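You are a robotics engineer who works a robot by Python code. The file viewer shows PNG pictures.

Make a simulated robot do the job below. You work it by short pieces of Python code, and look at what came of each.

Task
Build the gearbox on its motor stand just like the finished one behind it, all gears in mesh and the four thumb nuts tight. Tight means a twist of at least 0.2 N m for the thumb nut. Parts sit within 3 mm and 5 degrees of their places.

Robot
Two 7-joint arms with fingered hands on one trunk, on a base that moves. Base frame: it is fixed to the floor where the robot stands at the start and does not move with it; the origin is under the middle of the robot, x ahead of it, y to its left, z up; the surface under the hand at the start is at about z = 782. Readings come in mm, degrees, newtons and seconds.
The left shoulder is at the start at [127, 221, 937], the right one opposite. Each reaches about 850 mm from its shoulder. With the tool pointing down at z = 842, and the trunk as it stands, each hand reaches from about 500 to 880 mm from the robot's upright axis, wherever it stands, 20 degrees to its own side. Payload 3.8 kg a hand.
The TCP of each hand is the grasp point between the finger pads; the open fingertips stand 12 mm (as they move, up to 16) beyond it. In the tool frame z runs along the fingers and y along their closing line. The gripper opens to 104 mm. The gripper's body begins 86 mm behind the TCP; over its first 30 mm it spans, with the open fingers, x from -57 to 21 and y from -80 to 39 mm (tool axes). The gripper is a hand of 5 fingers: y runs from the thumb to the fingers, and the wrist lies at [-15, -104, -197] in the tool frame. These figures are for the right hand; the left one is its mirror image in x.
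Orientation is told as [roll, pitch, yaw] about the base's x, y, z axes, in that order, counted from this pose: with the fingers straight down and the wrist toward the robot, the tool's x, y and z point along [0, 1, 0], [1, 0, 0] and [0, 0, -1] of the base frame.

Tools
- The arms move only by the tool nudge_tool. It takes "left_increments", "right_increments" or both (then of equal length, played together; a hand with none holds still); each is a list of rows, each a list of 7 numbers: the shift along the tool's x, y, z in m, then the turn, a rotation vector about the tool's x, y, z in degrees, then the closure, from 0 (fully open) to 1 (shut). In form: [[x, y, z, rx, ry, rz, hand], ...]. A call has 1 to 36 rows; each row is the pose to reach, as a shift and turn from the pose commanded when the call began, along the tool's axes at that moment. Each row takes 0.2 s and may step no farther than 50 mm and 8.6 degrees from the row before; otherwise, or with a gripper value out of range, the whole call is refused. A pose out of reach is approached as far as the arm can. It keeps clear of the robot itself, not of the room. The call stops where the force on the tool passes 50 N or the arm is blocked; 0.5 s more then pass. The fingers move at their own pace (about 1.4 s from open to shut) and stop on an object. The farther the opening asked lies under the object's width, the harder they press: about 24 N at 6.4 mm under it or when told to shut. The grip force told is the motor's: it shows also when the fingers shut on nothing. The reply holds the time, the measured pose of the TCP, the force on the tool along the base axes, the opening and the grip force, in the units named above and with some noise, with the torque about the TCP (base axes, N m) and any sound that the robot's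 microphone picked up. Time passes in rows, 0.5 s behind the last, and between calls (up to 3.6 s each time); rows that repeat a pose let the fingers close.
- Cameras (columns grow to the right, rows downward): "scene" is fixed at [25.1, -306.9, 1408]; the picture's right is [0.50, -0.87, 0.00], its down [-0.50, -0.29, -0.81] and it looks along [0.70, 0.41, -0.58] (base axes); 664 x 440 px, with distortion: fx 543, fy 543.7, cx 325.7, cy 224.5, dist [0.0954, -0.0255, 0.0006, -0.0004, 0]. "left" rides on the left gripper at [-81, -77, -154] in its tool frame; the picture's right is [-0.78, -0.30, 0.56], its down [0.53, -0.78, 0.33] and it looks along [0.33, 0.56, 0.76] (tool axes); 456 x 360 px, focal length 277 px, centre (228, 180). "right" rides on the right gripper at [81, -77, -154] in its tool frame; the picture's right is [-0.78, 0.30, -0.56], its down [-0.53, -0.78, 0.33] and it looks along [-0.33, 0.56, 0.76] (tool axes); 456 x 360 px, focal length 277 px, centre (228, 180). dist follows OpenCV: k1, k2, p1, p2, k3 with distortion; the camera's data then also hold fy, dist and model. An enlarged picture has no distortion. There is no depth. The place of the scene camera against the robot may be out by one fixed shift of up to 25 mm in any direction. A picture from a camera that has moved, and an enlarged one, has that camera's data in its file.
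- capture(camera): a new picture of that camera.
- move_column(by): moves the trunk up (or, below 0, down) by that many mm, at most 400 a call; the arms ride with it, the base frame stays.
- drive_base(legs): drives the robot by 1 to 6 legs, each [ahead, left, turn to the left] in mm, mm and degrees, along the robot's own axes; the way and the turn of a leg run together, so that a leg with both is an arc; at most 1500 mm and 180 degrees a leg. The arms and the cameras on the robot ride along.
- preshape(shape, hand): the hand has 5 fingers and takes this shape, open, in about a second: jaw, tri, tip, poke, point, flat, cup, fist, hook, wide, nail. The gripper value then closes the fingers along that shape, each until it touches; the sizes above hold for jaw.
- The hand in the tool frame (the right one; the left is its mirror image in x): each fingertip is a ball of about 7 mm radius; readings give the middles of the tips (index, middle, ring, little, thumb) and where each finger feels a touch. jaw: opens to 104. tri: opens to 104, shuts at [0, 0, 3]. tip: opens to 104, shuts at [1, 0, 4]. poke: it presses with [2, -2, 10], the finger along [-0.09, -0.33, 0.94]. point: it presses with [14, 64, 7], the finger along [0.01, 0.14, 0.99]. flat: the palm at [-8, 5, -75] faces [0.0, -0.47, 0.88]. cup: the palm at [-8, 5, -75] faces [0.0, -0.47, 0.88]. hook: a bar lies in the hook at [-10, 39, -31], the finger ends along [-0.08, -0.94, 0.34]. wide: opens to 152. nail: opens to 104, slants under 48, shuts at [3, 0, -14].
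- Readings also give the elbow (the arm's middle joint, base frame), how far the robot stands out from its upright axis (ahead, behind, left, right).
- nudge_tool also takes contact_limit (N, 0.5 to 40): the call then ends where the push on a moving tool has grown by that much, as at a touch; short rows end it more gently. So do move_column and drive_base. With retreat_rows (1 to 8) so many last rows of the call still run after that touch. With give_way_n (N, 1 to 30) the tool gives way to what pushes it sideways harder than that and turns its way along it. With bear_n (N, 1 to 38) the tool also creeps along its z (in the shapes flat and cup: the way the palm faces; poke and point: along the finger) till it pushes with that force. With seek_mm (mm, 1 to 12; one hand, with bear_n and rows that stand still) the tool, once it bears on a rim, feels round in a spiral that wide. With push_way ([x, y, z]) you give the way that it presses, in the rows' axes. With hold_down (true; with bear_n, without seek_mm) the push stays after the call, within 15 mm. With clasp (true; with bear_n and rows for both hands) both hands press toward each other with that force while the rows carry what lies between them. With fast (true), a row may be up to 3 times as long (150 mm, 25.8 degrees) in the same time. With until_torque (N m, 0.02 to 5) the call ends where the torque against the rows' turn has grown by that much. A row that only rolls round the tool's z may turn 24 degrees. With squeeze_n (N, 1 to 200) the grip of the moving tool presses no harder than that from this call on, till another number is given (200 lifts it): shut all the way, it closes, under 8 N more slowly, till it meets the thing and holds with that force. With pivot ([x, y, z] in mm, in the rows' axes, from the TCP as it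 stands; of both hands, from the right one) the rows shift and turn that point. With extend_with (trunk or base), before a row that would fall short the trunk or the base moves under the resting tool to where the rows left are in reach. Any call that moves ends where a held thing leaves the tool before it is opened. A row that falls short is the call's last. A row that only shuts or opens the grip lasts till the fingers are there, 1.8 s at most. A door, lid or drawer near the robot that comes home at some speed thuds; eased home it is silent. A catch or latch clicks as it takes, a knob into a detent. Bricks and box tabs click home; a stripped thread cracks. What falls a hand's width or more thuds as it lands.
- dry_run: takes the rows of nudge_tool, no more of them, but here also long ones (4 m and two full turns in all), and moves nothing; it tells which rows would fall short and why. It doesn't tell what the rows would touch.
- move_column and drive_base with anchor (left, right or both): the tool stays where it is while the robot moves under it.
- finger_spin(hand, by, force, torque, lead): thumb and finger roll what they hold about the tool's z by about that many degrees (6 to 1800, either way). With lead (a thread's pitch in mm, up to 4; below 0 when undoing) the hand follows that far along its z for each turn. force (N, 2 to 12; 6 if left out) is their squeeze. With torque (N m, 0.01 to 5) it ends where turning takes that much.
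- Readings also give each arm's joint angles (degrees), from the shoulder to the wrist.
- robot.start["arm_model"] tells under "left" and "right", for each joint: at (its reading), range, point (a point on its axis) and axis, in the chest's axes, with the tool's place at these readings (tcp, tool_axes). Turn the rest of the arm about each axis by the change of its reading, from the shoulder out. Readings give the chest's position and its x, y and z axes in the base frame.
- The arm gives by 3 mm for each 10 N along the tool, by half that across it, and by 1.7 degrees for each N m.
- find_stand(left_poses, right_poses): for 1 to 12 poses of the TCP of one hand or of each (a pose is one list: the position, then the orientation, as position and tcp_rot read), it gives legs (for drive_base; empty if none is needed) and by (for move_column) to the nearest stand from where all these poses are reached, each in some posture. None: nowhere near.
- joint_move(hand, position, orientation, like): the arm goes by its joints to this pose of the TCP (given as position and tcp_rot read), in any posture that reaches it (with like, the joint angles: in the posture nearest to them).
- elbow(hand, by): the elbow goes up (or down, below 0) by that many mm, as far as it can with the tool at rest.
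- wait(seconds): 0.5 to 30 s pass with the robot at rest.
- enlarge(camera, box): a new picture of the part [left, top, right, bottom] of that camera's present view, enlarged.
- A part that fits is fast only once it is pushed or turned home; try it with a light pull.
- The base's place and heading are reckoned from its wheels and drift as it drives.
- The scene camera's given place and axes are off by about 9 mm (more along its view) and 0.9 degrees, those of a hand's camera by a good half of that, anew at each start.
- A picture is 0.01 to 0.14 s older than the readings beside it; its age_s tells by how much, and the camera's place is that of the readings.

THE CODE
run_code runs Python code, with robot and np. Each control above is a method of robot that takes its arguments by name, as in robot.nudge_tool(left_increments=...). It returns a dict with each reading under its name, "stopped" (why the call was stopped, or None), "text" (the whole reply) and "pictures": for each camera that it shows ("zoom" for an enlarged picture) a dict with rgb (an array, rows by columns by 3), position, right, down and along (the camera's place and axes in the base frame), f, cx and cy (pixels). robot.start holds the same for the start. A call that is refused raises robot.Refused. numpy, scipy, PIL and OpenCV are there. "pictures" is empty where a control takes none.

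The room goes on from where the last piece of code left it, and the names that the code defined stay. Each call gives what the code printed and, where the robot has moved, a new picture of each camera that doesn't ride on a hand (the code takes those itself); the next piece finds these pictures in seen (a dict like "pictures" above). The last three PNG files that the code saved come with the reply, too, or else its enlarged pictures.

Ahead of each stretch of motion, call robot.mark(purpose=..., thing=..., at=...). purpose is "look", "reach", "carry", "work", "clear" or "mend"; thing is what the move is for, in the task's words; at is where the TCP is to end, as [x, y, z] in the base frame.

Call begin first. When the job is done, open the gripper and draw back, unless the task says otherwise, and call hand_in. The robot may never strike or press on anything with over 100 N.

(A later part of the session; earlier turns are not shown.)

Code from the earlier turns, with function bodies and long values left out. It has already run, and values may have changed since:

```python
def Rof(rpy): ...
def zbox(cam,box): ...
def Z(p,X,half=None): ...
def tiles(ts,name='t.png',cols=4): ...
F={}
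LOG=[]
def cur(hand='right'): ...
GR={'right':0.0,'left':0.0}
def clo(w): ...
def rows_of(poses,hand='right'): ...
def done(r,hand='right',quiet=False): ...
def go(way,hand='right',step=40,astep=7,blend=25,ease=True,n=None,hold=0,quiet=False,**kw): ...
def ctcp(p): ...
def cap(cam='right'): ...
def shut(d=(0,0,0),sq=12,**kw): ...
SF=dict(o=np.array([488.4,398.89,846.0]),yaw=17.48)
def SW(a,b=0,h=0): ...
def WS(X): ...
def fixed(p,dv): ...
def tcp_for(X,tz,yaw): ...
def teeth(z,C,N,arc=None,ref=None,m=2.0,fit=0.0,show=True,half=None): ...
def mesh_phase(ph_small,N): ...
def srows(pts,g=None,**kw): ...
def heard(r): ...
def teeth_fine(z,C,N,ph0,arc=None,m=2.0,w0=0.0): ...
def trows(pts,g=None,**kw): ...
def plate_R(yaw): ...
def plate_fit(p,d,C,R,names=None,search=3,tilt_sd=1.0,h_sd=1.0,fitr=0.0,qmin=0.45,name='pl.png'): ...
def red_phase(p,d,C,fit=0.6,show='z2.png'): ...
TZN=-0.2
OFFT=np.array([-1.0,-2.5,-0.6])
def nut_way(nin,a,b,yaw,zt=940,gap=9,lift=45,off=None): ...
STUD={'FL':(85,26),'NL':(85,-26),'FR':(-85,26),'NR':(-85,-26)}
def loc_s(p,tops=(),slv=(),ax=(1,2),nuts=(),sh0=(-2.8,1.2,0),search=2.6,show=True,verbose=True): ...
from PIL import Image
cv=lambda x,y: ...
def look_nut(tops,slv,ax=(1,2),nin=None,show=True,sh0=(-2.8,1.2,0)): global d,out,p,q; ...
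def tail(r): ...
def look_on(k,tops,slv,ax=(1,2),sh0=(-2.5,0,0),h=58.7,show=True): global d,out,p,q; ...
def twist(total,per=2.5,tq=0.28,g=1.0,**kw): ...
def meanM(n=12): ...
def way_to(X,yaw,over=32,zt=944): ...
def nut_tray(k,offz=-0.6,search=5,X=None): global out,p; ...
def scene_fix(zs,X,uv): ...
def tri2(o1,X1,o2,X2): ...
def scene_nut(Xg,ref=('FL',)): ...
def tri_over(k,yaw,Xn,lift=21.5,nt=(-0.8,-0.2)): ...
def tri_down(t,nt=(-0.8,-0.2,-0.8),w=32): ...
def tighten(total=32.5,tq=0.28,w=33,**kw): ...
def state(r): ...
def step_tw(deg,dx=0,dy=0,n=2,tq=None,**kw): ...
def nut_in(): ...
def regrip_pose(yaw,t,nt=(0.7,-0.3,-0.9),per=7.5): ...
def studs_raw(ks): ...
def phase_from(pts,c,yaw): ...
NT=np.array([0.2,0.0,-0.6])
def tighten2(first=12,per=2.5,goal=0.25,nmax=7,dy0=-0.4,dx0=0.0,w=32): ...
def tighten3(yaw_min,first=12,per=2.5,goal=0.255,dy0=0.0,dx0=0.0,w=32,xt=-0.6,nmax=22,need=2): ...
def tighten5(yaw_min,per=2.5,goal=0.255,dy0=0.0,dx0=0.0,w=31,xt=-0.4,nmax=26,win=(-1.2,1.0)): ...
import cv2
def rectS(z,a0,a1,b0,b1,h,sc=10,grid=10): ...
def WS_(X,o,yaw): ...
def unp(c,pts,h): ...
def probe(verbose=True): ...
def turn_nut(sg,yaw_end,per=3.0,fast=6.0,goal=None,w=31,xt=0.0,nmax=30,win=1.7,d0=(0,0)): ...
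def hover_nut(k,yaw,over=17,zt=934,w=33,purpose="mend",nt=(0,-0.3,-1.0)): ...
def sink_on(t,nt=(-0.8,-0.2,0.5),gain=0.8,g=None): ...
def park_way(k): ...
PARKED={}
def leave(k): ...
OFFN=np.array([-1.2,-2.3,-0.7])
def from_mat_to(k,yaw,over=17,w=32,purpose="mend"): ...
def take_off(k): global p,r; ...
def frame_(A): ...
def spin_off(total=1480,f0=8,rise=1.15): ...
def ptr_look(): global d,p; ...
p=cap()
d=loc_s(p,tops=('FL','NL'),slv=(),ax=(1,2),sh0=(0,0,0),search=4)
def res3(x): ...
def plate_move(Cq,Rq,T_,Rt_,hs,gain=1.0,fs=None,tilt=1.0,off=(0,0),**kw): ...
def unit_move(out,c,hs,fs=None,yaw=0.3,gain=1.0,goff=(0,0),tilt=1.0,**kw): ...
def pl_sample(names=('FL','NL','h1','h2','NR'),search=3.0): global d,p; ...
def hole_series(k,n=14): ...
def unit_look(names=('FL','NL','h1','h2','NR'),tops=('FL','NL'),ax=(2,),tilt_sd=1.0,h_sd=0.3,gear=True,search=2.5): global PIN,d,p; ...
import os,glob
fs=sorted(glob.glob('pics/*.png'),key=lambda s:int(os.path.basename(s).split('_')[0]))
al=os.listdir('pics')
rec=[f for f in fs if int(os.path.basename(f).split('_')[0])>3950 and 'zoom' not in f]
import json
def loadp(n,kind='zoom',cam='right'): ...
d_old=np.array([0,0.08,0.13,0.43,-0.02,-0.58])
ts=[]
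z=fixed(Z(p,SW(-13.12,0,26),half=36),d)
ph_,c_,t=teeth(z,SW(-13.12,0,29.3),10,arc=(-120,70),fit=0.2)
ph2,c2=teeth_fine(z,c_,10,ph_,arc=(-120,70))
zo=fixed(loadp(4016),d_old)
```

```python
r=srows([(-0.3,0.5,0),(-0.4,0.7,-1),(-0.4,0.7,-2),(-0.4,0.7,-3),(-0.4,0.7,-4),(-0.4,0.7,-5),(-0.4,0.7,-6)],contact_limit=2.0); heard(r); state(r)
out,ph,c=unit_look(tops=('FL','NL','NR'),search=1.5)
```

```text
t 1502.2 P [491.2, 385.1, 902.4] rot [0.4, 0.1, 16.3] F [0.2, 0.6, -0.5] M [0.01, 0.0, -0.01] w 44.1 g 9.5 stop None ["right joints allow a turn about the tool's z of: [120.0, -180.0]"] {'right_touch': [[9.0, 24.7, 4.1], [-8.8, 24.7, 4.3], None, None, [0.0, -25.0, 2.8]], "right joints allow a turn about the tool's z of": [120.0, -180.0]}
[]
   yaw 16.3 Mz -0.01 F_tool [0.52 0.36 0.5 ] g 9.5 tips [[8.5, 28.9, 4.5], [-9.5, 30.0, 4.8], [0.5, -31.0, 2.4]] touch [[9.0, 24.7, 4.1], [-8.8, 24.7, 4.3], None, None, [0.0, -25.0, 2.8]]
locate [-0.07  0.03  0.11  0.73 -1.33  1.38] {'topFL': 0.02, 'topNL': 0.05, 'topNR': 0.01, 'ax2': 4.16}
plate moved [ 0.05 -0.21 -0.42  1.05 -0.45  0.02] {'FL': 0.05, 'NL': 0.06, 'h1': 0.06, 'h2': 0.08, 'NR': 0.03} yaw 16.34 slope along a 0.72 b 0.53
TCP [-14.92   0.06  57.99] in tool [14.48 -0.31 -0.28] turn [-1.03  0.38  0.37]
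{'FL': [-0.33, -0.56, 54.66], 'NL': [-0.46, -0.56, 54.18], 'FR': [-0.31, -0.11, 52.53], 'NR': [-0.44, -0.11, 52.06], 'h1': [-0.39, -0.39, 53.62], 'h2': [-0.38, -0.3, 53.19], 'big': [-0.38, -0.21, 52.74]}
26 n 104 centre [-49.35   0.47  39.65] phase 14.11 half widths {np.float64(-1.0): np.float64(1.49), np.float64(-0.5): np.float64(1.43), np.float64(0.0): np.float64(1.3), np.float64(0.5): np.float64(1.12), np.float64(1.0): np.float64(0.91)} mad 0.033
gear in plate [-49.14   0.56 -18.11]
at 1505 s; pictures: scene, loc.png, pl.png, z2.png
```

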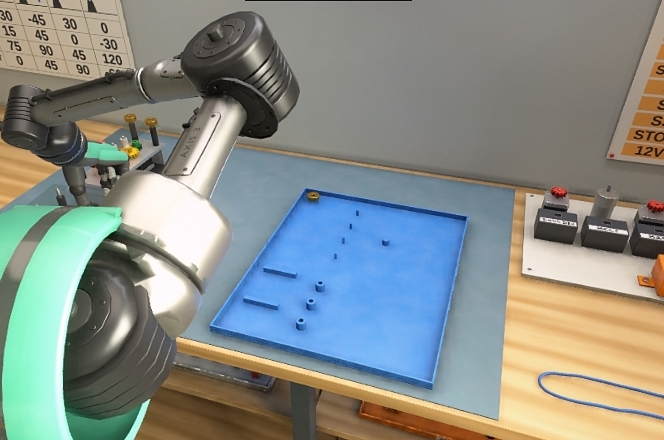

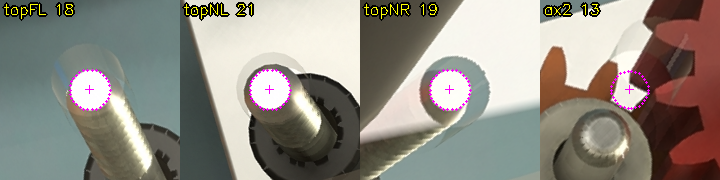

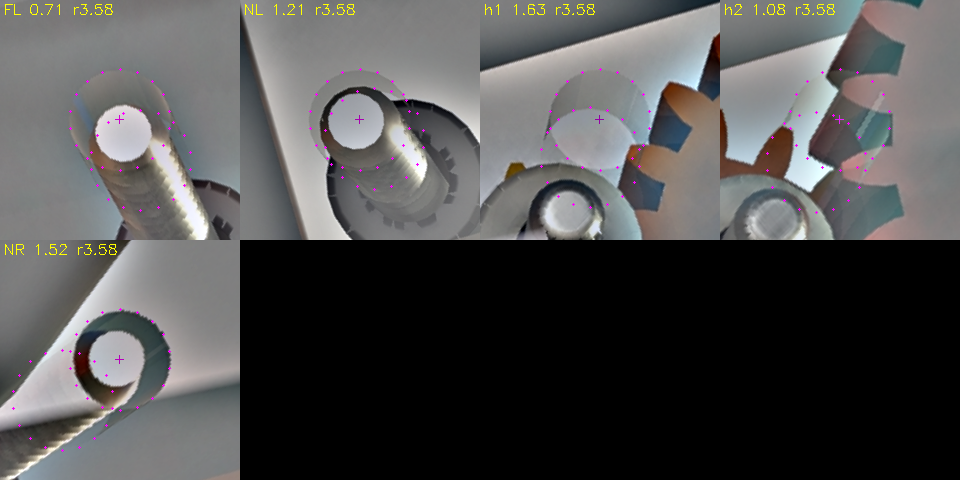

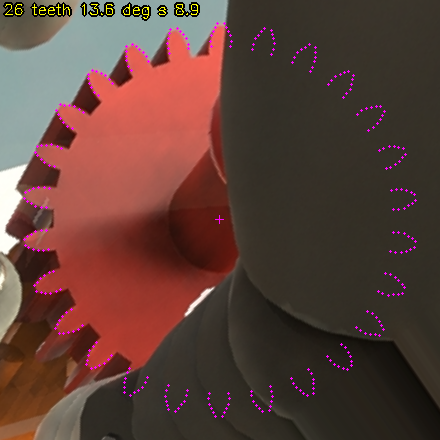

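```python
r=srows([(0.3,0.3,-0.8),(0.4,0.4,-1.8),(0.4,0.4,-2.8),(0.4,0.4,-3.8),(0.4,0.4,-4.8),(0.4,0.4,-5.6),(0.4,0.4,-6.4)],contact_limit=2.0); heard(r); state(r)
out,ph,c=unit_look(tops=('FL','NL','NR'),ax=(),search=1.5)
```

```text
t 1508.4 P [491.8, 386.2, 895.7] rot [0.3, 0.2, 16.1] F [-1.1, -0.2, -0.7] M [0.01, -0.01, -0.01] w 44.1 g 9.2 stop None ["right joints allow a turn about the tool's z of: [120.0, -180.0]"] {'right_touch': [[9.7, 24.0, 3.8], [-8.7, 25.6, 4.7], None, None, [0.2, -25.2, 3.6]], "right joints allow a turn about the tool's z of": [120.0, -180.0]}
[]
   yaw 16.1 Mz -0.01 F_tool [ 0.11 -1.11  0.7 ] g 9.2 tips [[8.5, 28.9, 4.5], [-9.5, 30.0, 4.8], [0.5, -31.0, 2.4]] touch [[9.7, 24.0, 3.8], [-8.7, 25.6, 4.7], None, None, [0.2, -25.2, 3.6]]
locate [-0.11  0.07  0.12  0.83 -0.76 -0.2 ] {'topFL': 0.05, 'topNL': 0.05, 'topNR': 0.01}
plate moved [ 0.02 -0.24 -0.2   0.54 -0.43  0.03] {'FL': 0.96, 'NL': 0.03, 'h1': 0.22, 'h2': 0.03, 'NR': 0.04} yaw 16.33 slope along a 0.15 b 0.35
TCP [-14.3    1.2   50.56] in tool [14.47 -0.35 -0.5 ] turn [-0.86 -0.11  0.36]
{'FL': [0.23, 0.57, 46.51], 'NL': [0.11, 0.57, 46.2], 'FR': [0.23, 0.94, 46.06], 'NR': [0.11, 0.94, 45.74], 'h1': [0.17, 0.71, 46.18], 'h2': [0.17, 0.79, 46.09], 'big': [0.17, 0.86, 46.0]}
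26 n 99 centre [-49.3    0.37  32.9 ] phase 1.68 half widths {np.float64(-1.0): np.float64(1.49), np.float64(-0.5): np.float64(1.4), np.float64(0.0): np.float64(1.29), np.float64(0.5): np.float64(1.1), np.float64(1.0): np.float64(0.9)} mad 0.038
gear in plate [-49.5   -0.57 -18.1 ]
at 1511 s; pictures: scene, loc.png, pl.png, z2.png
```

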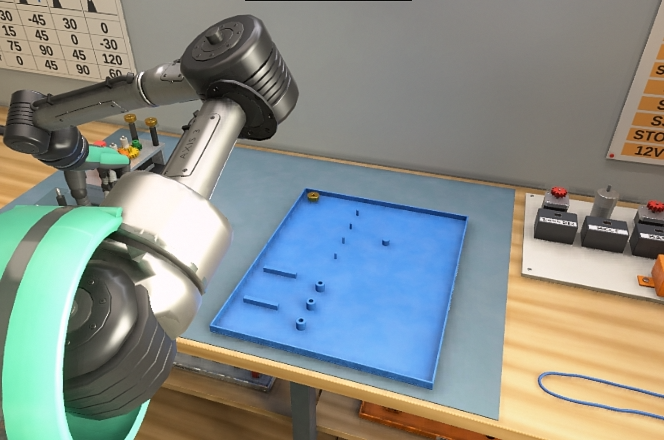

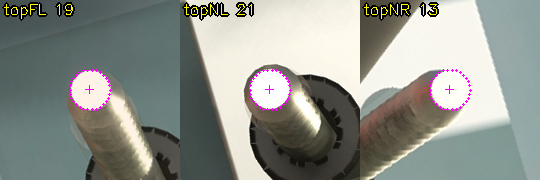

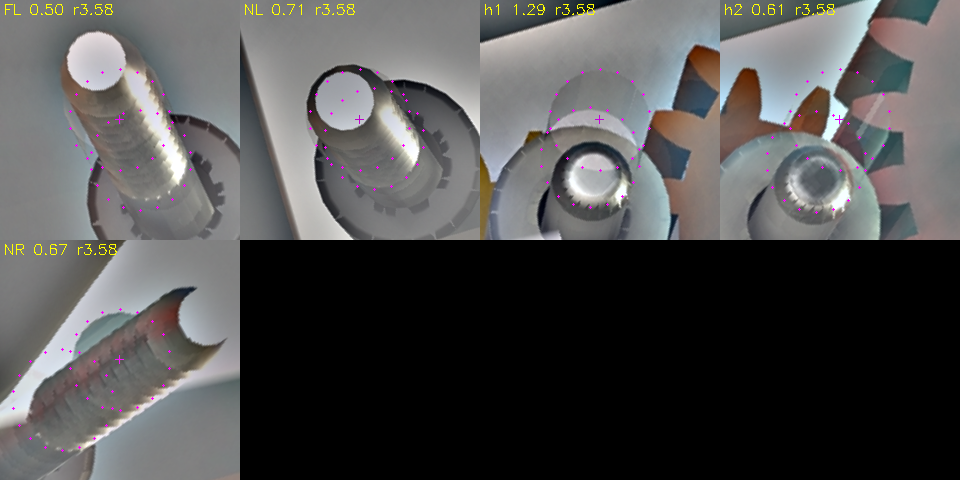

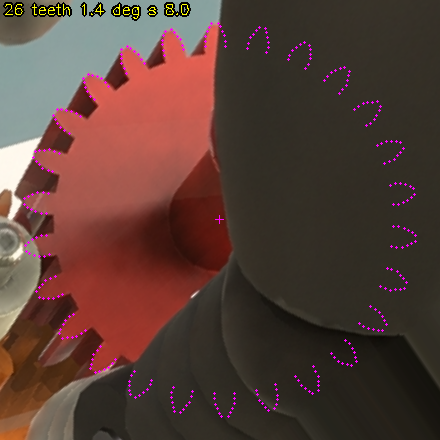

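```python
r=srows([(0,-0.4,-0.2),(-0.1,-0.8,-0.4)],contact_limit=2.0); heard(r); state(r)
out,ph,c=unit_look(tops=('FL','NL','NR'),ax=(),search=1.2,gear=False)
```

```text
t 1513.2 P [490.3, 386.1, 895.1] rot [0.3, 0.2, 16.2] F [0.7, 0.7, -0.6] M [0.02, -0.01, -0.02] w 44.0 g 8.7 stop None ["right joints allow a turn about the tool's z of: [120.0, -180.0]"] {'right_touch': [[8.8, 24.8, 4.3], [-8.3, 24.7, 3.7], None, None, [-0.2, -24.6, 3.4]], "right joints allow a turn about the tool's z of": [120.0, -180.0]}
[]
   yaw 16.2 Mz -0.02 F_tool [0.47 0.87 0.6 ] g 8.7 tips [[8.9, 30.4, 3.9], [-7.5, 30.0, 3.4], [0.6, -30.0, 2.9]] touch [[8.8, 24.8, 4.3], [-8.3, 24.7, 3.7], None, None, [-0.2, -24.6, 3.4]]
locate [-0.14  0.09  0.06  1.33 -1.23  0.98] {'topFL': 0.06, 'topNL': 0.08, 'topNR': 0.02}
plate moved [ 0.15  0.09  0.   -0.61  1.22 -0.13] {'FL': 0.04, 'NL': 0.49, 'h1': 0.04, 'h2': 0.03, 'NR': 0.01} yaw 16.14 slope along a -0.45 b -1.49
TCP [-14.31   0.25  51.02] in tool [14.75 -0.13 -0.7 ] turn [ 1.04 -0.74  0.54]
{'FL': [0.37, -0.06, 45.46], 'NL': [0.42, -0.05, 46.81], 'FR': [0.37, -0.2, 46.8], 'NR': [0.42, -0.18, 48.15], 'h1': [0.4, -0.1, 46.64], 'h2': [0.4, -0.13, 46.91], 'big': [0.4, -0.16, 47.19]}
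at 1515 s; pictures: scene, loc.png, pl.png
```

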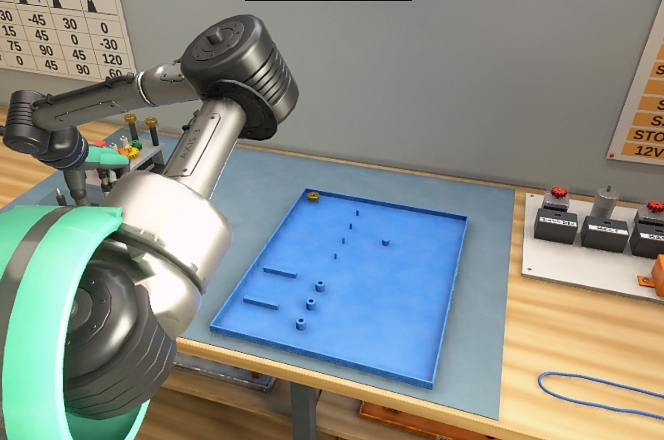

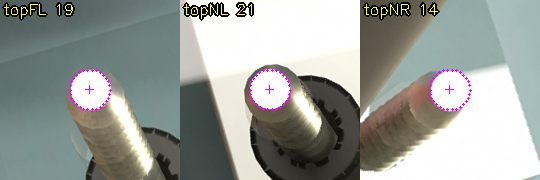

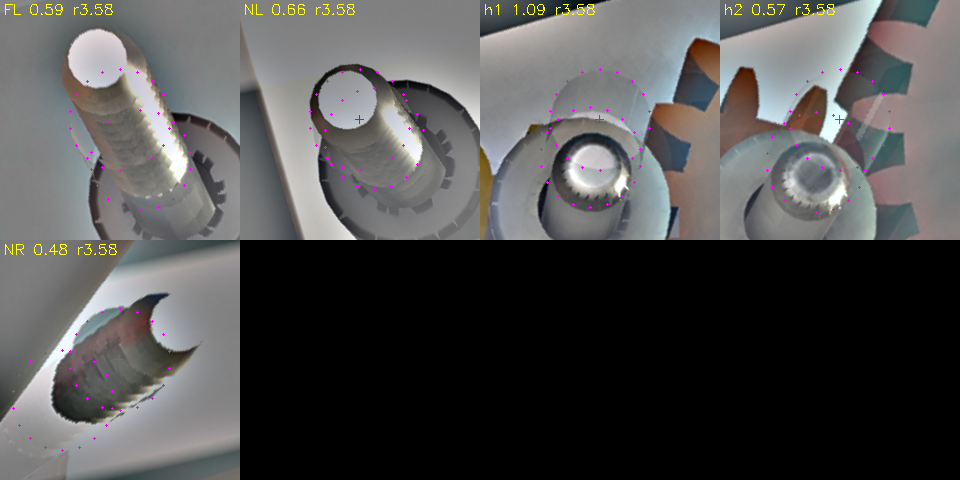

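```python
Rt=cur()[1]
pts=[(-0.15,0,-1),(-0.3,0.1,-2),(-0.3,0.1,-3),(-0.3,0.1,-4),(-0.3,0.1,-5),(-0.3,0.1,-5.8),(-0.3,0.1,-6.5)]
rows=[list(map(float,np.r_[Rt.T@(SW(*x)-SW(0,0,0))/1000,0,0,0,1.0])) for x in pts]
rows+=[rows[-1][:6]+[clo(60)]]
r=done(robot.nudge_tool(right_increments=rows,contact_limit=3.0,retreat_rows=1)); GR['right']=clo(60); heard(r); state(r)
p=cap(); d=loc_s(p,tops=('FL','NL','NR'),slv=(),ax=(1,),sh0=(0,0,0),search=3.5)
print('TCP',WS(ctcp(fixed(p,d))[0]))
Cq,Rq=plate_fit(p,d,SW(0,0,45.3),plate_R(SF['yaw']),names=('FL','NL','h1','h2','NR'),search=1.2,tilt_sd=0.5); print(WS(Cq))
ph,c=red_phase(p,d,SW(-49.12,0,27.2),fit=0.8)
Image.fromarray(cv2.resize(p['rgb'],None,fx=2,fy=2,interpolation=cv2.INTER_CUBIC)).save('a.png')
```

```text
t 1519.8 P [492.0, 386.4, 888.4] rot [0.3, 0.3, 16.3] F [-0.8, -0.3, -0.2] M [0.02, 0.01, 0.0] w 59.8 g 0.1 stop None ["right joints allow a turn about the tool's z of: [120.0, -190.0]"] {"right joints allow a turn about the tool's z of": [120.0, -190.0]}
[]
   yaw 16.3 Mz 0.00 F_tool [-0.06 -0.85  0.2 ] g 0.1 tips [[8.5, 37.7, 4.4], [-9.1, 37.4, 4.1], [-0.4, -38.1, 3.4]] touch None
locate [-0.07  0.04  0.09  1.18 -0.51  0.08] {'topFL': 0.02, 'topNL': 0.05, 'topNR': 0.01, 'ax1': 0.43}
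TCP [-14.84   0.84  44.5 ]
plate moved [ 0.87 -0.27 -0.49  0.24 -2.64  0.21] {'FL': 0.03, 'NL': 0.72, 'h1': 0.26, 'h2': 0.04} yaw 16.42 slope along a -0.51 b 2.60
[-0.5   0.76 44.81]
26 n 88 centre [-49.76   0.37  27.2 ] phase 1.56 half widths {np.float64(-1.0): np.float64(1.5), np.float64(-0.5): np.float64(1.41), np.float64(0.0): np.float64(1.32), np.float64(0.5): np.float64(1.18), np.float64(1.0): np.float64(0.93)} mad 0.039
at 1522 s; pictures: scene, pl.png, z2.png, a.png
```

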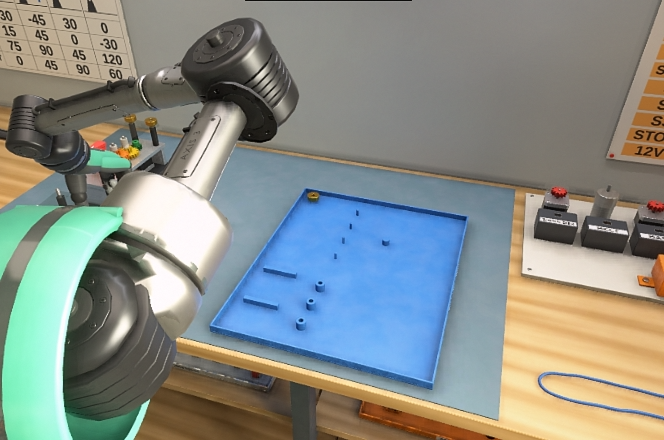

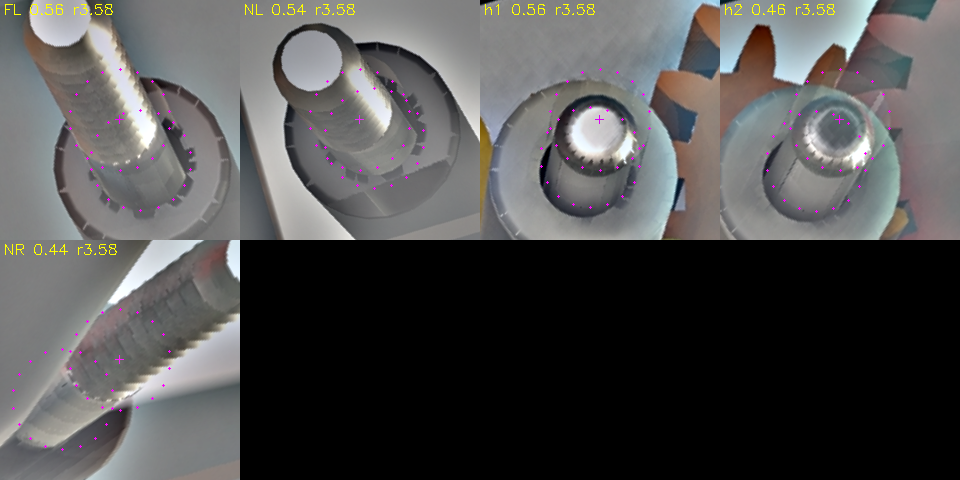

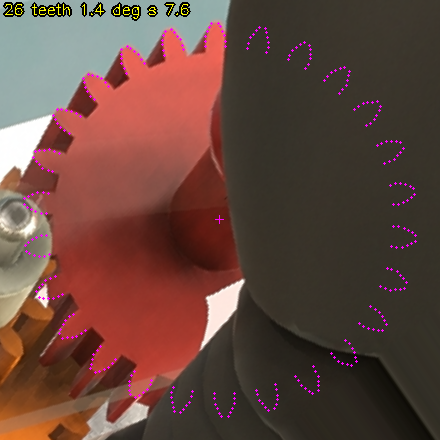

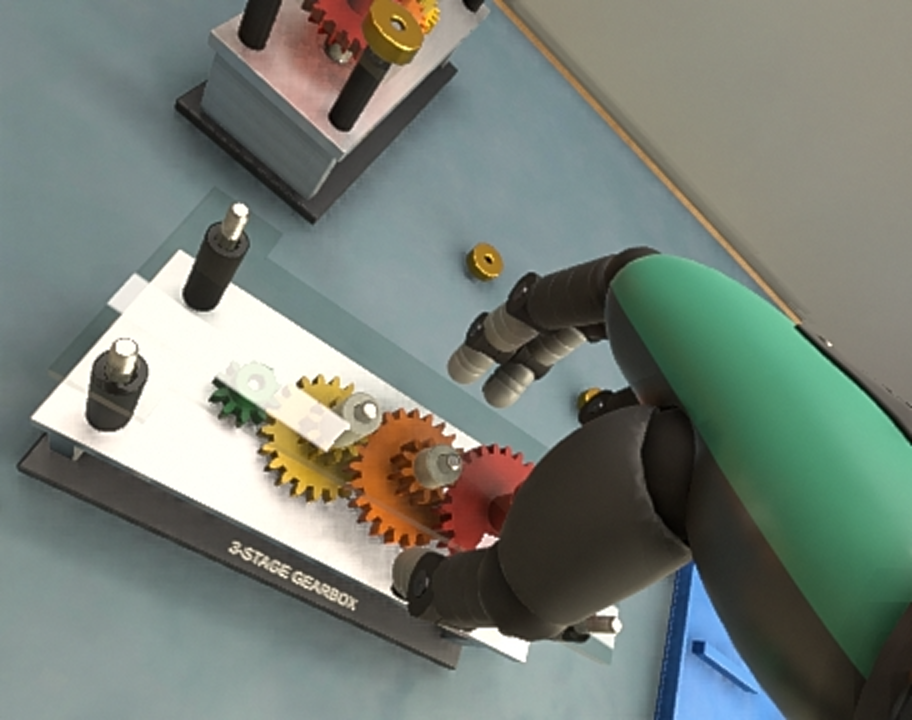

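```python
for l in LOG:
    if 700<l['clock']<950:
        ex=[x[:70] for x in l['text'].split('\n') if ('rolled' in x or 'spin' in x)]
        ft=np.array(l['right_fingertips'])[[0,1,4]][:,:2].tolist()
        print(l['clock'],l['right_position'],l['right_tcp_rot'][2],l['right_force'],l['right_moment'][2],l['right_gripper_width'],l['right_shape'],ft if l['right_shape']=='tri' else '',(l['stopped'] or '')[:10],ex)
```

```text
[]
801.7 [437.2, 471.3, 901.7] -3.9 [-0.3, 0.3, 0.6] -0.03 31.1 tri [[8.5, 22.8], [-8.6, 24.0], [0.5, -24.5]]  []
803.6 [436.2, 470.7, 901.5] -4.1 [1.0, 1.2, 0.8] 0.03 13.2 tri [[9.1, 12.1], [-8.8, 12.8], [0.4, -17.4]]  []
805.8 [436.5, 471.0, 901.8] -18.5 [2.3, 2.5, 1.5] 0.13 11.6 tri [[9.1, 10.3], [-8.5, 14.0], [-4.1, -17.0]]  []
807.9 [436.6, 469.6, 901.5] -25.7 [0.3, -3.5, 1.0] 0.22 12.0 tri [[4.9, 14.2], [-8.3, 12.0], [1.0, -17.9]]  []
809.0 [433.1, 468.7, 901.9] -35.0 [-5.4, -5.0, 0.3] 0.07 8.2 tri [[5.8, 13.8], [-10.9, 1.9], [2.8, -10.2]]  []
811.5 [433.9, 468.6, 902.9] -34.8 [-0.6, -0.1, 0.4] 0.0 38.7 tri [[7.6, 24.6], [-9.3, 25.6], [0.8, -31.1]]  []
814.2 [438.6, 473.0, 902.4] 15.9 [-0.4, 1.4, -0.5] 0.0 35.2 tri [[7.6, 24.6], [-8.8, 24.1], [0.0, -24.6]]  []
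816.6 [439.0, 472.5, 902.1] 15.9 [-0.1, -2.3, 0.1] 0.0 12.1 tri [[7.4, 12.2], [-7.9, 11.6], [-1.3, -18.2]]  []
818.8 [436.4, 471.3, 901.4] 4.3 [-2.1, -5.4, 0.9] 0.12 11.5 tri [[7.4, 12.2], [-10.6, 10.6], [-3.3, -18.2]]  []
819.6 [439.6, 469.5, 901.6] 1.8 [0.1, -3.9, -0.2] 0.19 10.1 tri [[7.4, 12.2], [-7.2, 10.9], [-1.7, -18.7]]  []
820.3 [439.9, 469.9, 901.3] -0.5 [-0.8, -8.3, 0.8] 0.26 10.6 tri [[8.6, 11.5], [-7.2, 10.9], [-1.7, -18.7]]  []
822.4 [439.7, 471.7, 900.2] -0.5 [0.4, -0.9, 0.3] 0.03 34.2 tri [[8.7, 23.9], [-9.3, 23.0], [-0.1, -24.7]]  []
827.6 [852.5, 0.7, 834.6] -41.6 [-0.1, -1.1, 1.3] 0.0 33.8 tri [[8.7, 23.9], [-9.3, 23.0], [0.0, -23.5]]  []
828.5 [852.5, 0.4, 834.5] -41.6 [0.1, 0.6, 0.2] 0.01 99.9 tip   []
830.0 [858.0, 0.2, 813.7] -41.6 [0.2, -0.3, -0.2] -0.01 36.0 tip   []
831.3 [858.1, 1.1, 799.3] -41.6 [0.5, 0.0, 0.1] 0.0 33.3 tip   []
832.7 [858.6, 1.3, 797.6] -41.6 [-0.4, 0.3, -0.6] 0.02 20.5 tip   []
836.3 [492.2, 308.9, 930.9] -44.6 [0.3, -0.9, -0.4] 0.03 20.4 tip   []
837.4 [490.3, 311.8, 918.3] -45.1 [-0.6, -0.9, -0.4] -0.02 20.4 tip   []
839.3 [490.2, 309.3, 908.7] -45.0 [0.4, -0.1, 1.0] 0.0 20.9 tip   []
840.7 [489.9, 309.6, 904.8] -45.1 [1.6, -0.5, 3.9] 0.0 20.9 tip   []
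894.1 [490.7, 310.2, 901.5] -45.1 [1.2, 0.6, -0.1] -0.02 28.6 tip  it turns t ['fingers rolled: 1181.0']
895.3 [493.4, 310.9, 912.5] -41.3 [0.2, -0.6, 0.9] -0.01 27.8 tip   []
896.2 [493.4, 311.0, 912.5] -41.4 [0.1, 0.0, 1.0] 0.01 95.8 tri [[9.1, 54.8], [-9.4, 55.4], [0.4, -58.6]]  []
899.2 [493.5, 310.5, 901.8] -41.4 [-0.2, 0.1, -0.4] 0.04 32.1 tri [[8.5, 22.6], [-9.0, 23.1], [0.4, -24.0]]  []
901.3 [490.8, 311.5, 902.6] -41.3 [-0.5, 2.9, 0.5] 0.04 15.4 tri [[9.8, 12.6], [-8.9, 15.0], [1.1, -15.5]]  []
902.6 [491.1, 311.7, 902.6] -52.9 [0.8, 3.1, -0.1] 0.09 14.8 tri [[9.8, 12.6], [-11.1, 12.6], [-1.6, -15.5]]  []
903.3 [491.2, 311.8, 902.6] -55.6 [2.0, 4.8, -0.6] 0.09 14.7 tri [[9.8, 12.6], [-11.1, 12.6], [-2.9, -15.0]]  []
903.9 [491.0, 311.4, 902.5] -58.3 [2.1, 3.6, 0.0] 0.1 14.6 tri [[9.1, 12.3], [-8.4, 13.6], [-1.6, -16.1]]  []
904.5 [491.2, 311.5, 902.4] -60.4 [0.4, 3.8, 0.5] 0.12 14.6 tri [[9.1, 12.3], [-8.4, 13.6], [-3.1, -16.6]]  []
905.3 [490.7, 311.5, 901.1] -62.9 [0.6, 4.4, 0.8] 0.19 14.6 tri [[9.1, 12.3], [-8.4, 13.6], [-3.1, -16.6]]  []
905.9 [490.6, 311.4, 901.2] -65.3 [1.6, 2.6, -0.9] 0.2 14.6 tri [[9.2, 12.8], [-8.4, 13.6], [-1.1, -16.2]]  []
906.7 [490.6, 311.5, 901.1] -67.9 [1.0, 2.0, -0.8] 0.19 14.6 tri [[9.2, 12.8], [-8.4, 13.6], [0.9, -16.3]]  []
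907.2 [490.7, 311.4, 901.2] -70.4 [2.3, 4.0, 0.1] 0.22 14.6 tri [[9.2, 12.8], [-8.4, 13.6], [0.9, -16.3]]  []
908.7 [491.3, 310.7, 903.6] -70.9 [0.4, 0.5, -0.3] 0.0 33.3 tri [[8.8, 22.0], [-8.9, 23.5], [-0.4, -25.1]]  []
910.3 [491.4, 310.6, 903.1] -37.9 [-0.5, -0.1, 0.6] -0.03 33.3 tri [[8.8, 22.0], [-8.9, 23.5], [-0.1, -23.8]]  []
912.4 [490.8, 311.4, 901.1] -38.0 [-0.7, 1.2, 0.0] 0.08 16.2 tri [[8.4, 13.0], [-8.7, 14.2], [-0.7, -16.1]]  []
914.1 [493.6, 312.9, 902.1] -50.0 [2.6, 3.6, 0.3] 0.09 15.5 tri [[8.9, 13.2], [-8.3, 14.3], [2.2, -14.7]]  []
914.7 [493.7, 312.9, 902.1] -50.5 [3.4, 2.8, -0.1] 0.12 15.4 tri [[8.9, 13.2], [-8.3, 14.3], [2.2, -14.7]]  []
915.3 [493.7, 312.9, 902.2] -51.7 [5.2, 6.2, -0.3] 0.12 15.4 tri [[8.9, 13.2], [-8.3, 14.3], [1.3, -14.8]]  []
916.3 [493.7, 313.1, 902.3] -52.8 [4.8, 6.3, 0.7] 0.05 14.5 tri [[7.9, 12.4], [-8.3, 14.3], [-0.4, -15.4]]  []
916.8 [493.1, 312.6, 902.5] -53.6 [4.2, 9.1, -0.6] 0.08 14.4 tri [[7.9, 12.4], [-8.3, 14.3], [-0.4, -15.4]]  []
918.7 [492.5, 311.3, 902.9] -53.6 [-1.1, 0.0, 0.6] 0.0 35.0 tri [[9.3, 22.6], [-8.6, 23.6], [-0.4, -25.0]]  []
919.3 [489.6, 308.2, 903.3] -53.6 [-0.8, 0.4, 0.6] -0.04 35.0 tri [[9.3, 22.6], [-8.6, 23.6], [0.2, -24.0]]  []
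919.7 [489.7, 308.4, 903.6] -55.1 [-0.4, -0.4, -0.7] -0.03 35.0 tri [[9.3, 22.6], [-8.6, 23.6], [0.2, -24.0]]  []
920.6 [489.8, 310.3, 901.1] -48.3 [0.0, 0.1, -0.5] 0.01 29.4 tri [[8.9, 22.3], [-9.7, 22.9], [0.2, -23.1]]  []
922.4 [490.2, 310.4, 901.0] -48.4 [1.0, 0.3, 1.4] -0.05 12.8 tri [[8.9, 12.7], [-9.0, 13.7], [1.9, -17.6]]  []
923.3 [490.6, 311.2, 902.4] -52.9 [2.5, 0.9, -0.1] 0.04 12.1 tri [[9.8, 13.3], [-8.6, 14.3], [-0.2, -17.5]]  []
923.9 [491.0, 311.5, 902.4] -57.7 [2.8, 0.7, -0.6] 0.03 12.3 tri [[9.8, 11.8], [-8.6, 14.3], [-2.0, -16.6]]  []
924.5 [491.1, 311.5, 902.2] -58.1 [2.9, 2.0, 0.9] 0.08 12.3 tri [[9.8, 11.8], [-8.6, 14.3], [-2.0, -16.6]]  []
925.2 [490.8, 311.2, 902.4] -58.9 [3.5, 0.6, 0.9] 0.09 12.3 tri [[9.8, 11.8], [-8.6, 14.3], [-2.0, -16.6]]  []
925.6 [490.8, 311.2, 902.4] -59.1 [2.2, 0.9, 0.1] 0.08 12.3 tri [[9.8, 11.8], [-8.6, 14.3], [-2.0, -16.6]]  []
926.4 [490.8, 311.2, 902.4] -61.9 [2.0, -0.2, -1.3] 0.16 12.2 tri [[9.8, 11.8], [-8.6, 14.3], [-2.0, -16.6]]  []
927.0 [490.6, 311.2, 902.4] -64.2 [2.5, 0.4, -0.9] 0.13 12.2 tri [[9.8, 11.8], [-8.6, 14.3], [-0.3, -16.0]]  []
927.9 [490.9, 311.4, 902.5] -66.8 [1.9, 1.7, 0.2] 0.14 12.5 tri [[9.8, 11.8], [-9.0, 14.3], [0.9, -16.3]]  []
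928.5 [491.0, 311.5, 902.4] -69.1 [2.0, 1.0, 0.3] 0.18 12.5 tri [[9.8, 11.8], [-9.0, 14.3], [0.5, -15.3]]  []
929.4 [492.9, 310.7, 902.5] -71.8 [3.1, 0.9, 0.5] 0.21 12.5 tri [[9.8, 11.8], [-9.0, 14.3], [-1.3, -15.9]]  []
930.1 [492.7, 310.5, 902.5] -74.2 [5.3, 2.3, -0.5] 0.23 12.1 tri [[9.8, 11.8], [-8.7, 14.2], [-1.3, -15.9]]  []
932.0 [490.5, 310.6, 903.1] -74.3 [-0.6, 0.0, 0.3] -0.03 32.9 tri [[8.5, 23.4], [-7.2, 23.6], [0.3, -24.1]]  []
933.6 [490.3, 310.7, 902.7] -38.6 [0.5, 0.5, -0.1] -0.04 32.6 tri [[9.1, 21.6], [-7.2, 23.6], [0.3, -24.1]]  []
935.3 [490.4, 310.8, 902.6] -38.6 [0.7, -0.8, 0.3] -0.04 13.7 tri [[9.3, 13.6], [-10.8, 13.3], [-1.6, -16.3]]  []
936.4 [489.9, 310.5, 901.6] -43.2 [-1.4, -1.4, 0.9] 0.04 13.0 tri [[7.6, 14.2], [-7.8, 12.5], [-1.6, -16.3]]  []
937.1 [489.9, 310.7, 901.9] -47.5 [-0.7, -1.1, -0.5] 0.12 12.3 tri [[7.6, 14.2], [-8.0, 13.2], [-2.8, -15.8]]  []
937.9 [489.9, 311.0, 901.9] -50.4 [1.0, 1.7, 0.4] 0.21 13.0 tri [[7.6, 14.2], [-9.0, 14.1], [-2.6, -15.7]]  []
938.6 [489.5, 310.7, 901.7] -53.4 [-1.1, -1.9, 0.6] 0.18 12.3 tri [[10.4, 13.1], [-9.0, 14.1], [-2.6, -15.7]]  []
939.2 [489.8, 310.3, 902.0] -56.4 [-2.8, -3.5, 0.8] 0.24 12.4 tri [[10.4, 13.1], [-9.0, 14.1], [-2.6, -15.7]]  []
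939.8 [489.6, 310.2, 902.1] -59.0 [-2.6, -2.9, 0.6] 0.24 12.5 tri [[10.4, 13.1], [-9.0, 14.1], [-2.4, -16.1]]  []
940.8 [493.9, 303.8, 901.7] -62.1 [-1.3, -11.8, -0.9] 0.03 4.6 tri [[9.2, 4.5], [-6.6, 7.1], [11.5, 2.5]] stopped in []
943.5 [495.6, 302.8, 899.3] -62.3 [-0.8, 1.0, 0.2] 0.01 33.8 tri [[9.0, 22.4], [-8.8, 23.3], [-2.7, -29.3]]  []
945.0 [485.3, 314.3, 902.0] -77.8 [-0.2, -0.8, -0.5] 0.01 30.4 tri [[9.0, 22.4], [-8.8, 23.3], [-0.1, -24.2]]  []
945.6 [488.3, 312.3, 903.0] -77.8 [-0.6, 0.0, -0.6] 0.0 30.4 tri [[9.0, 22.4], [-8.8, 23.3], [-0.1, -24.2]]  []
947.3 [488.2, 311.8, 902.8] -77.7 [-0.3, 0.4, 0.7] 0.03 14.4 tri [[8.9, 13.4], [-9.7, 14.8], [-0.2, -15.8]]  []
948.3 [487.0, 311.2, 902.4] -73.1 [-1.2, -0.2, -0.4] -0.04 14.9 tri [[8.6, 14.4], [-9.1, 14.6], [0.8, -16.3]]  []
949.1 [486.5, 311.0, 902.4] -68.6 [-3.0, 0.2, 0.0] -0.08 14.9 tri [[9.1, 14.3], [-9.6, 13.8], [1.8, -14.6]]  []
949.9 [486.3, 310.9, 903.0] -65.6 [-2.9, 2.0, -0.4] -0.13 13.4 tri [[9.1, 14.3], [-9.4, 14.3], [2.5, -14.6]]  []
at 1522 s; pictures: none, as the robot has not moved
```

```python
def dry_poses(ps_):
    # long rows: accumulate yaw continuously in steps
    rows=rows_of([(np.array(P,float),Rof([0,0,y]),0.7) for P,y in ps_]); t=robot.dry_run(right_increments=rows)['text']; print(t[:900].split('right fingertips')[0]); 
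P0=cur()[0]; XF=SW(*STUD['FR'],57.7)+OFFN; XN=SW(*STUD['NR'],57.7)+OFFN
print(XF,XN)
dry_poses([(P0+[0,0,50],16),(XF+[0,0,35],-30),(XF+[0,0,30],-65)]+[(XF,y) for y in range(-65,-126,-5)])
dry_poses([(P0+[0,0,50],16),(XN+[0,0,35],60),(XN+[0,0,35],110),(XN+[0,0,30],170)]+[(XN,y) for y in range(170,119,-10)])
```

```text
[535.88 326.49 902.64] [485.95 311.98 902.64]
right hand would fall short: row 15, 16 (row 15: joint 3, 7 at its end (1 is at the shoulder); short by 1.0 mm and 7.0 degrees; another posture of the arm reaches the last pose; with extend_with the robot looks for a place from which the rows are in reach)

every row is in reach
at 1525 s; pictures: scene
```

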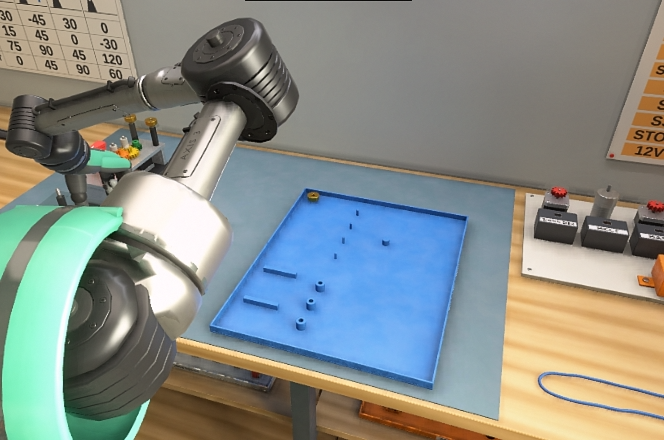

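```python
for k in PARKED:
    P_,y_,t_,ph_=PARKED[k]; X=P_+Rof([0,0,y_])@t_-OFFT; F['m'+k]=np.array([X[0],X[1],796.8]); print(k,X)
YW=45
Tn=tcp_for(F['mFL'],TZN,YW)+OFFT; P0=cur()[0]
robot.mark(purpose='reach',thing='thumb nut',at=Tn.tolist())
mid=P0+(Tn-P0)*0.65; mid[2]=925
r=go([(P0+[0,0,22],None,clo(62)),([P0[0]+4,P0[1],942],None,clo(62)),(mid,35,clo(70)),(Tn+[0,0,70],YW,clo(90)),(Tn+[0,0,32],YW,clo(90))],blend=20); heard(r)
r=done(robot.preshape(shape='tip',hand='right')); GR['right']=0.0
t=nut_tray('mFL')
```

```text
FL [674.86 422.06 798.1 ]
NL [692.18 366.12 795.8 ]
NR [665.61 297.   796.79]
t 1527.2 P [675.5, 418.5, 828.7] rot [-0.4, 0.0, 44.8] F [-0.2, 0.8, 0.2] M [0.03, 0.01, 0.01] w 90.7 g 0.1 stop None ["right joints allow a turn about the tool's z of: [60.0, -40.0]"] {"right joints allow a turn about the tool's z of": [60.0, -40.0]}
[]
t 1528.2 P [675.3, 418.5, 829.1] rot [-0.4, -0.1, 44.8] F [-0.4, -0.4, -0.4] M [0.0, 0.03, 0.0] w 92.6 g 0.0 stop None [] {}
raw OFF [ 1.23 -2.39 -0.8 ] nut [674.12 420.66 797.  ] ph 0.0 s 8.0 ap 11.88 in tool [ 0.06  0.01 32.9 ]
at 1528 s; pictures: scene, z1.png
```

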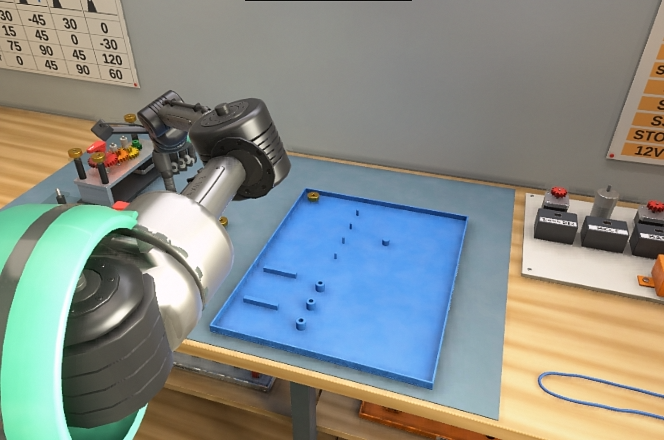

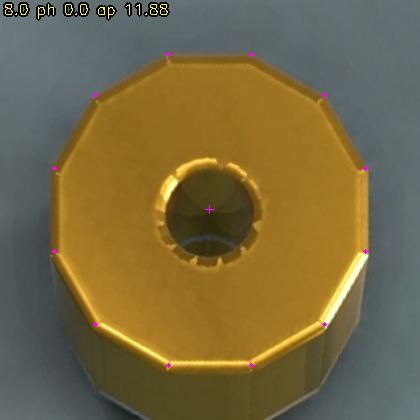

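```python
def nut_down(t,yaw,stop=0.0,w=34,n=None,gain=1.0,**kw):
    """bring the nut (now at t in the tool) to NT, or 'stop' mm short of it"""
    P0,Rt=cur(); Xn=P0+Rt@np.array(t); Pn=Xn-Rof([0,0,yaw])@(NT+[0,0,stop]); Pn[:2]=P0[:2]+(Pn[:2]-P0[:2])*gain
    mid=Pn.copy(); mid[2]=Pn[2]+(P0[2]-Pn[2])*0.45
    return go([(mid,yaw,clo(w)),(Pn,yaw,clo(w))],n=n or 5,blend=6,**kw)
r=nut_down(t,60,stop=14,w=35,n=6); heard(r)
t=nut_tray('mFL',search=3)
```

```text
t 1532.2 P [674.5, 418.2, 810.3] rot [0.2, -0.2, 60.0] F [0.3, -0.1, 0.1] M [0.01, 0.01, 0.0] w 36.9 g 4.9 stop None ["right joints allow a turn about the tool's z of: [80.0, -20.0]"] {"right joints allow a turn about the tool's z of": [80.0, -20.0]}
[]
raw OFF [ 0.2  -1.95  0.03] nut [675.09 420.39 796.17] ph 1.0 s 7.4 ap 11.96 in tool [-0.61  0.59 14.1 ]
at 1533 s; pictures: scene, z1.png
```

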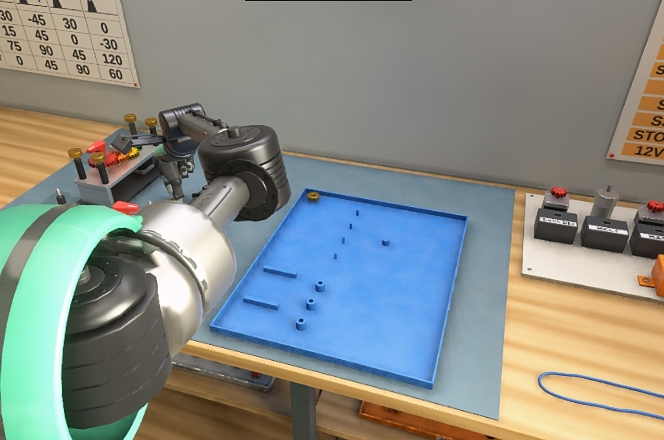

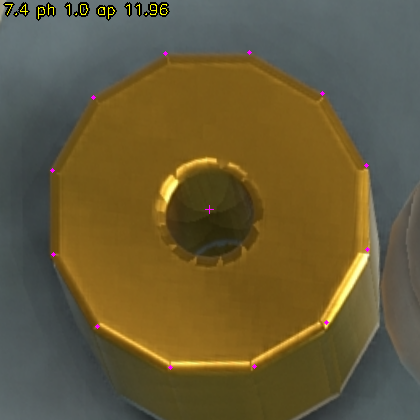

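```python
e=t-NT
r=trows([(e[0]*f,e[1]*f,e[2]*g_,clo(33)) for f,g_ in ((0.6,0.25),(1,0.6),(1,0.88),(1,1))],contact_limit=3); heard(r)
t=nut_tray('mFL',search=3); print(r['right_fingertips'])
Image.fromarray(cv2.resize(zbox('right',[170,165,280,252])['rgb'],None,fx=1.5,fy=1.5,interpolation=cv2.INTER_CUBIC)).save('z2.png')
```

```text
t 1535.8 P [674.9, 418.9, 794.5] rot [0.3, -0.3, 59.9] F [-0.7, -0.1, -0.1] M [-0.01, 0.0, -0.01] w 35.5 g 0.1 stop None ["right joints allow a turn about the tool's z of: [80.0, -20.0]"] {"right joints allow a turn about the tool's z of": [80.0, -20.0]}
[]
raw OFF [-0.08 -3.08 -1.58] nut [674.84 420.91 797.78] ph 2.0 s 7.1 ap 11.96 in tool [-0.4 -1.  -1.7]
[[1.0, 23.4, 4.1], [-8.6, -3.6, -47.4], [-25.8, -6.7, -54.7], [-36.9, -7.7, -61.4], [-0.9, -23.8, 2.3]]
at 1537 s; pictures: scene, z1.png, z2.png
```

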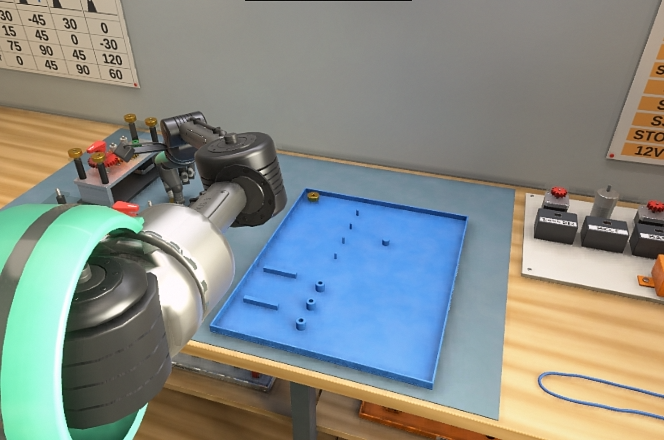

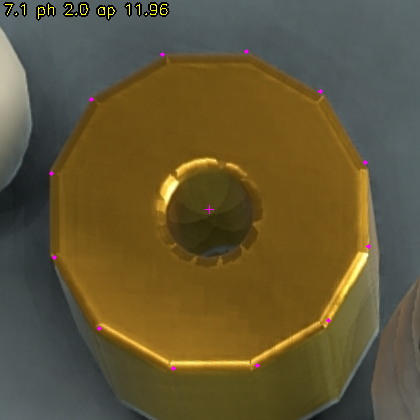

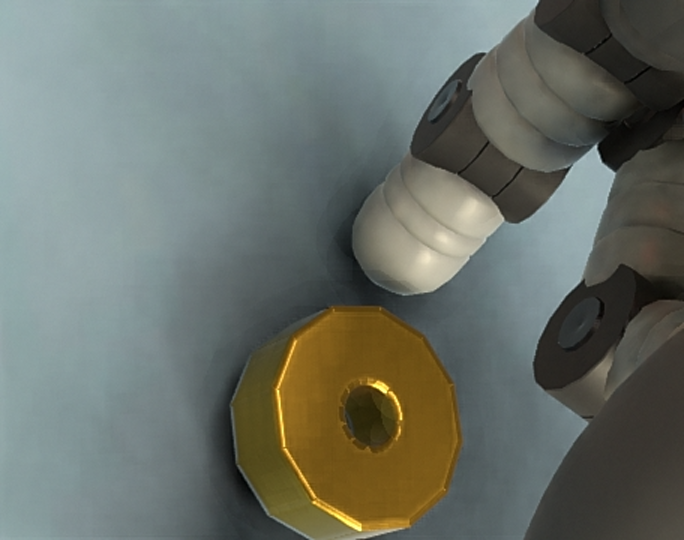

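```python
e=t-NT
r=shut(d=(e[0]*0.7,e[1]*0.7,e[2]*0.9),sq=5); state(r)
t=nut_tray('mFL',search=2); NIN=np.array([t[0],t[1],t[2]])
```

```text
t 1540.6 P [675.6, 418.5, 795.8] rot [0.3, -0.2, 59.9] F [0.9, -0.4, 0.1] M [-0.02, -0.03, 0.02] w 22.0 g 5.2 stop None ["right joints allow a turn about the tool's z of: [80.0, -20.0]"] {'right_touch': [[1.6, 11.7, 3.9], None, None, None, [0.6, -12.6, 2.8]], "right joints allow a turn about the tool's z of": [80.0, -20.0]}
   yaw 59.9 Mz 0.02 F_tool [-0.98  0.11 -0.1 ] g 5.2 tips [[0.1, 17.6, 3.5], [-9.3, -3.8, -52.2], [0.5, -19.2, 3.9]] touch [[1.6, 11.7, 3.9], None, None, None, [0.6, -12.6, 2.8]]
raw OFF [ 0.75 -2.76 -0.74] nut [674.45 421.49 796.94] ph 1.0 s 6.7 ap 12.04 in tool [ 0.46  0.01 -0.4 ]
at 1541 s; pictures: scene, z1.png
```

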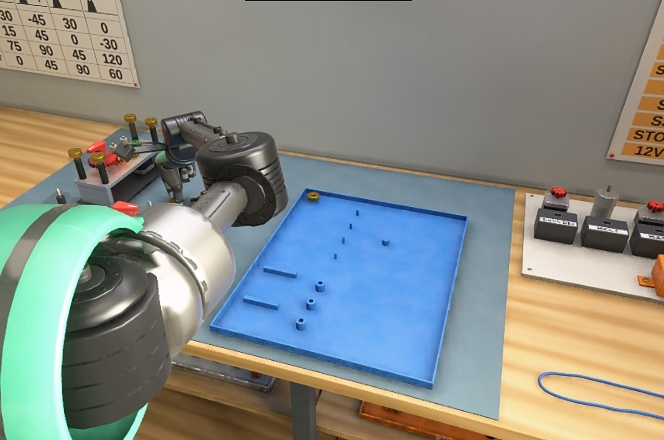

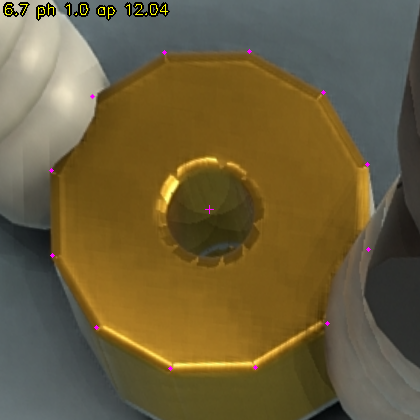

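```python
Tn,way=nut_way(NIN,*STUD['FL'],60,zt=944,gap=15,lift=60)
robot.mark(purpose='carry',thing='thumb nut',at=(Tn-[0,0,22]).tolist())
r=go(way,blend=25); heard(r)
look_nut(('FL','NL'),(),ax=(1,2),sh0=(0,0,0))
Image.fromarray(cv2.resize(p['rgb'],None,fx=2,fy=2,interpolation=cv2.INTER_CUBIC)).save('a.png')
```

```text
t 1543.5 P [487.2, 490.1, 931.4] rot [0.0, 0.2, 60.3] F [0.4, 0.0, -0.9] M [-0.02, 0.01, 0.02] w 22.6 g 3.0 stop None ["right joints allow a turn about the tool's z of: [90.0, -80.0]"] {'right_touch': [[1.6, 12.2, 3.4], None, None, None, [1.8, -13.2, 3.3]], "right joints allow a turn about the tool's z of": [90.0, -80.0]}
[]
locate [ 0.02  0.05  0.04  1.46 -0.79  1.02] {'topNL': 0.02, 'ax1': 0.14}
OFF [-2.26 -1.33 -0.55]
nut [85.2  24.83 86.71] in tool [ 1.09 -0.07 -0.4 ] ph 1.5 s 6.7 ap 11.80 tcp [84.47 25.64 86.31]
at 1544 s; pictures: scene, loc.png, z1.png, a.png
```

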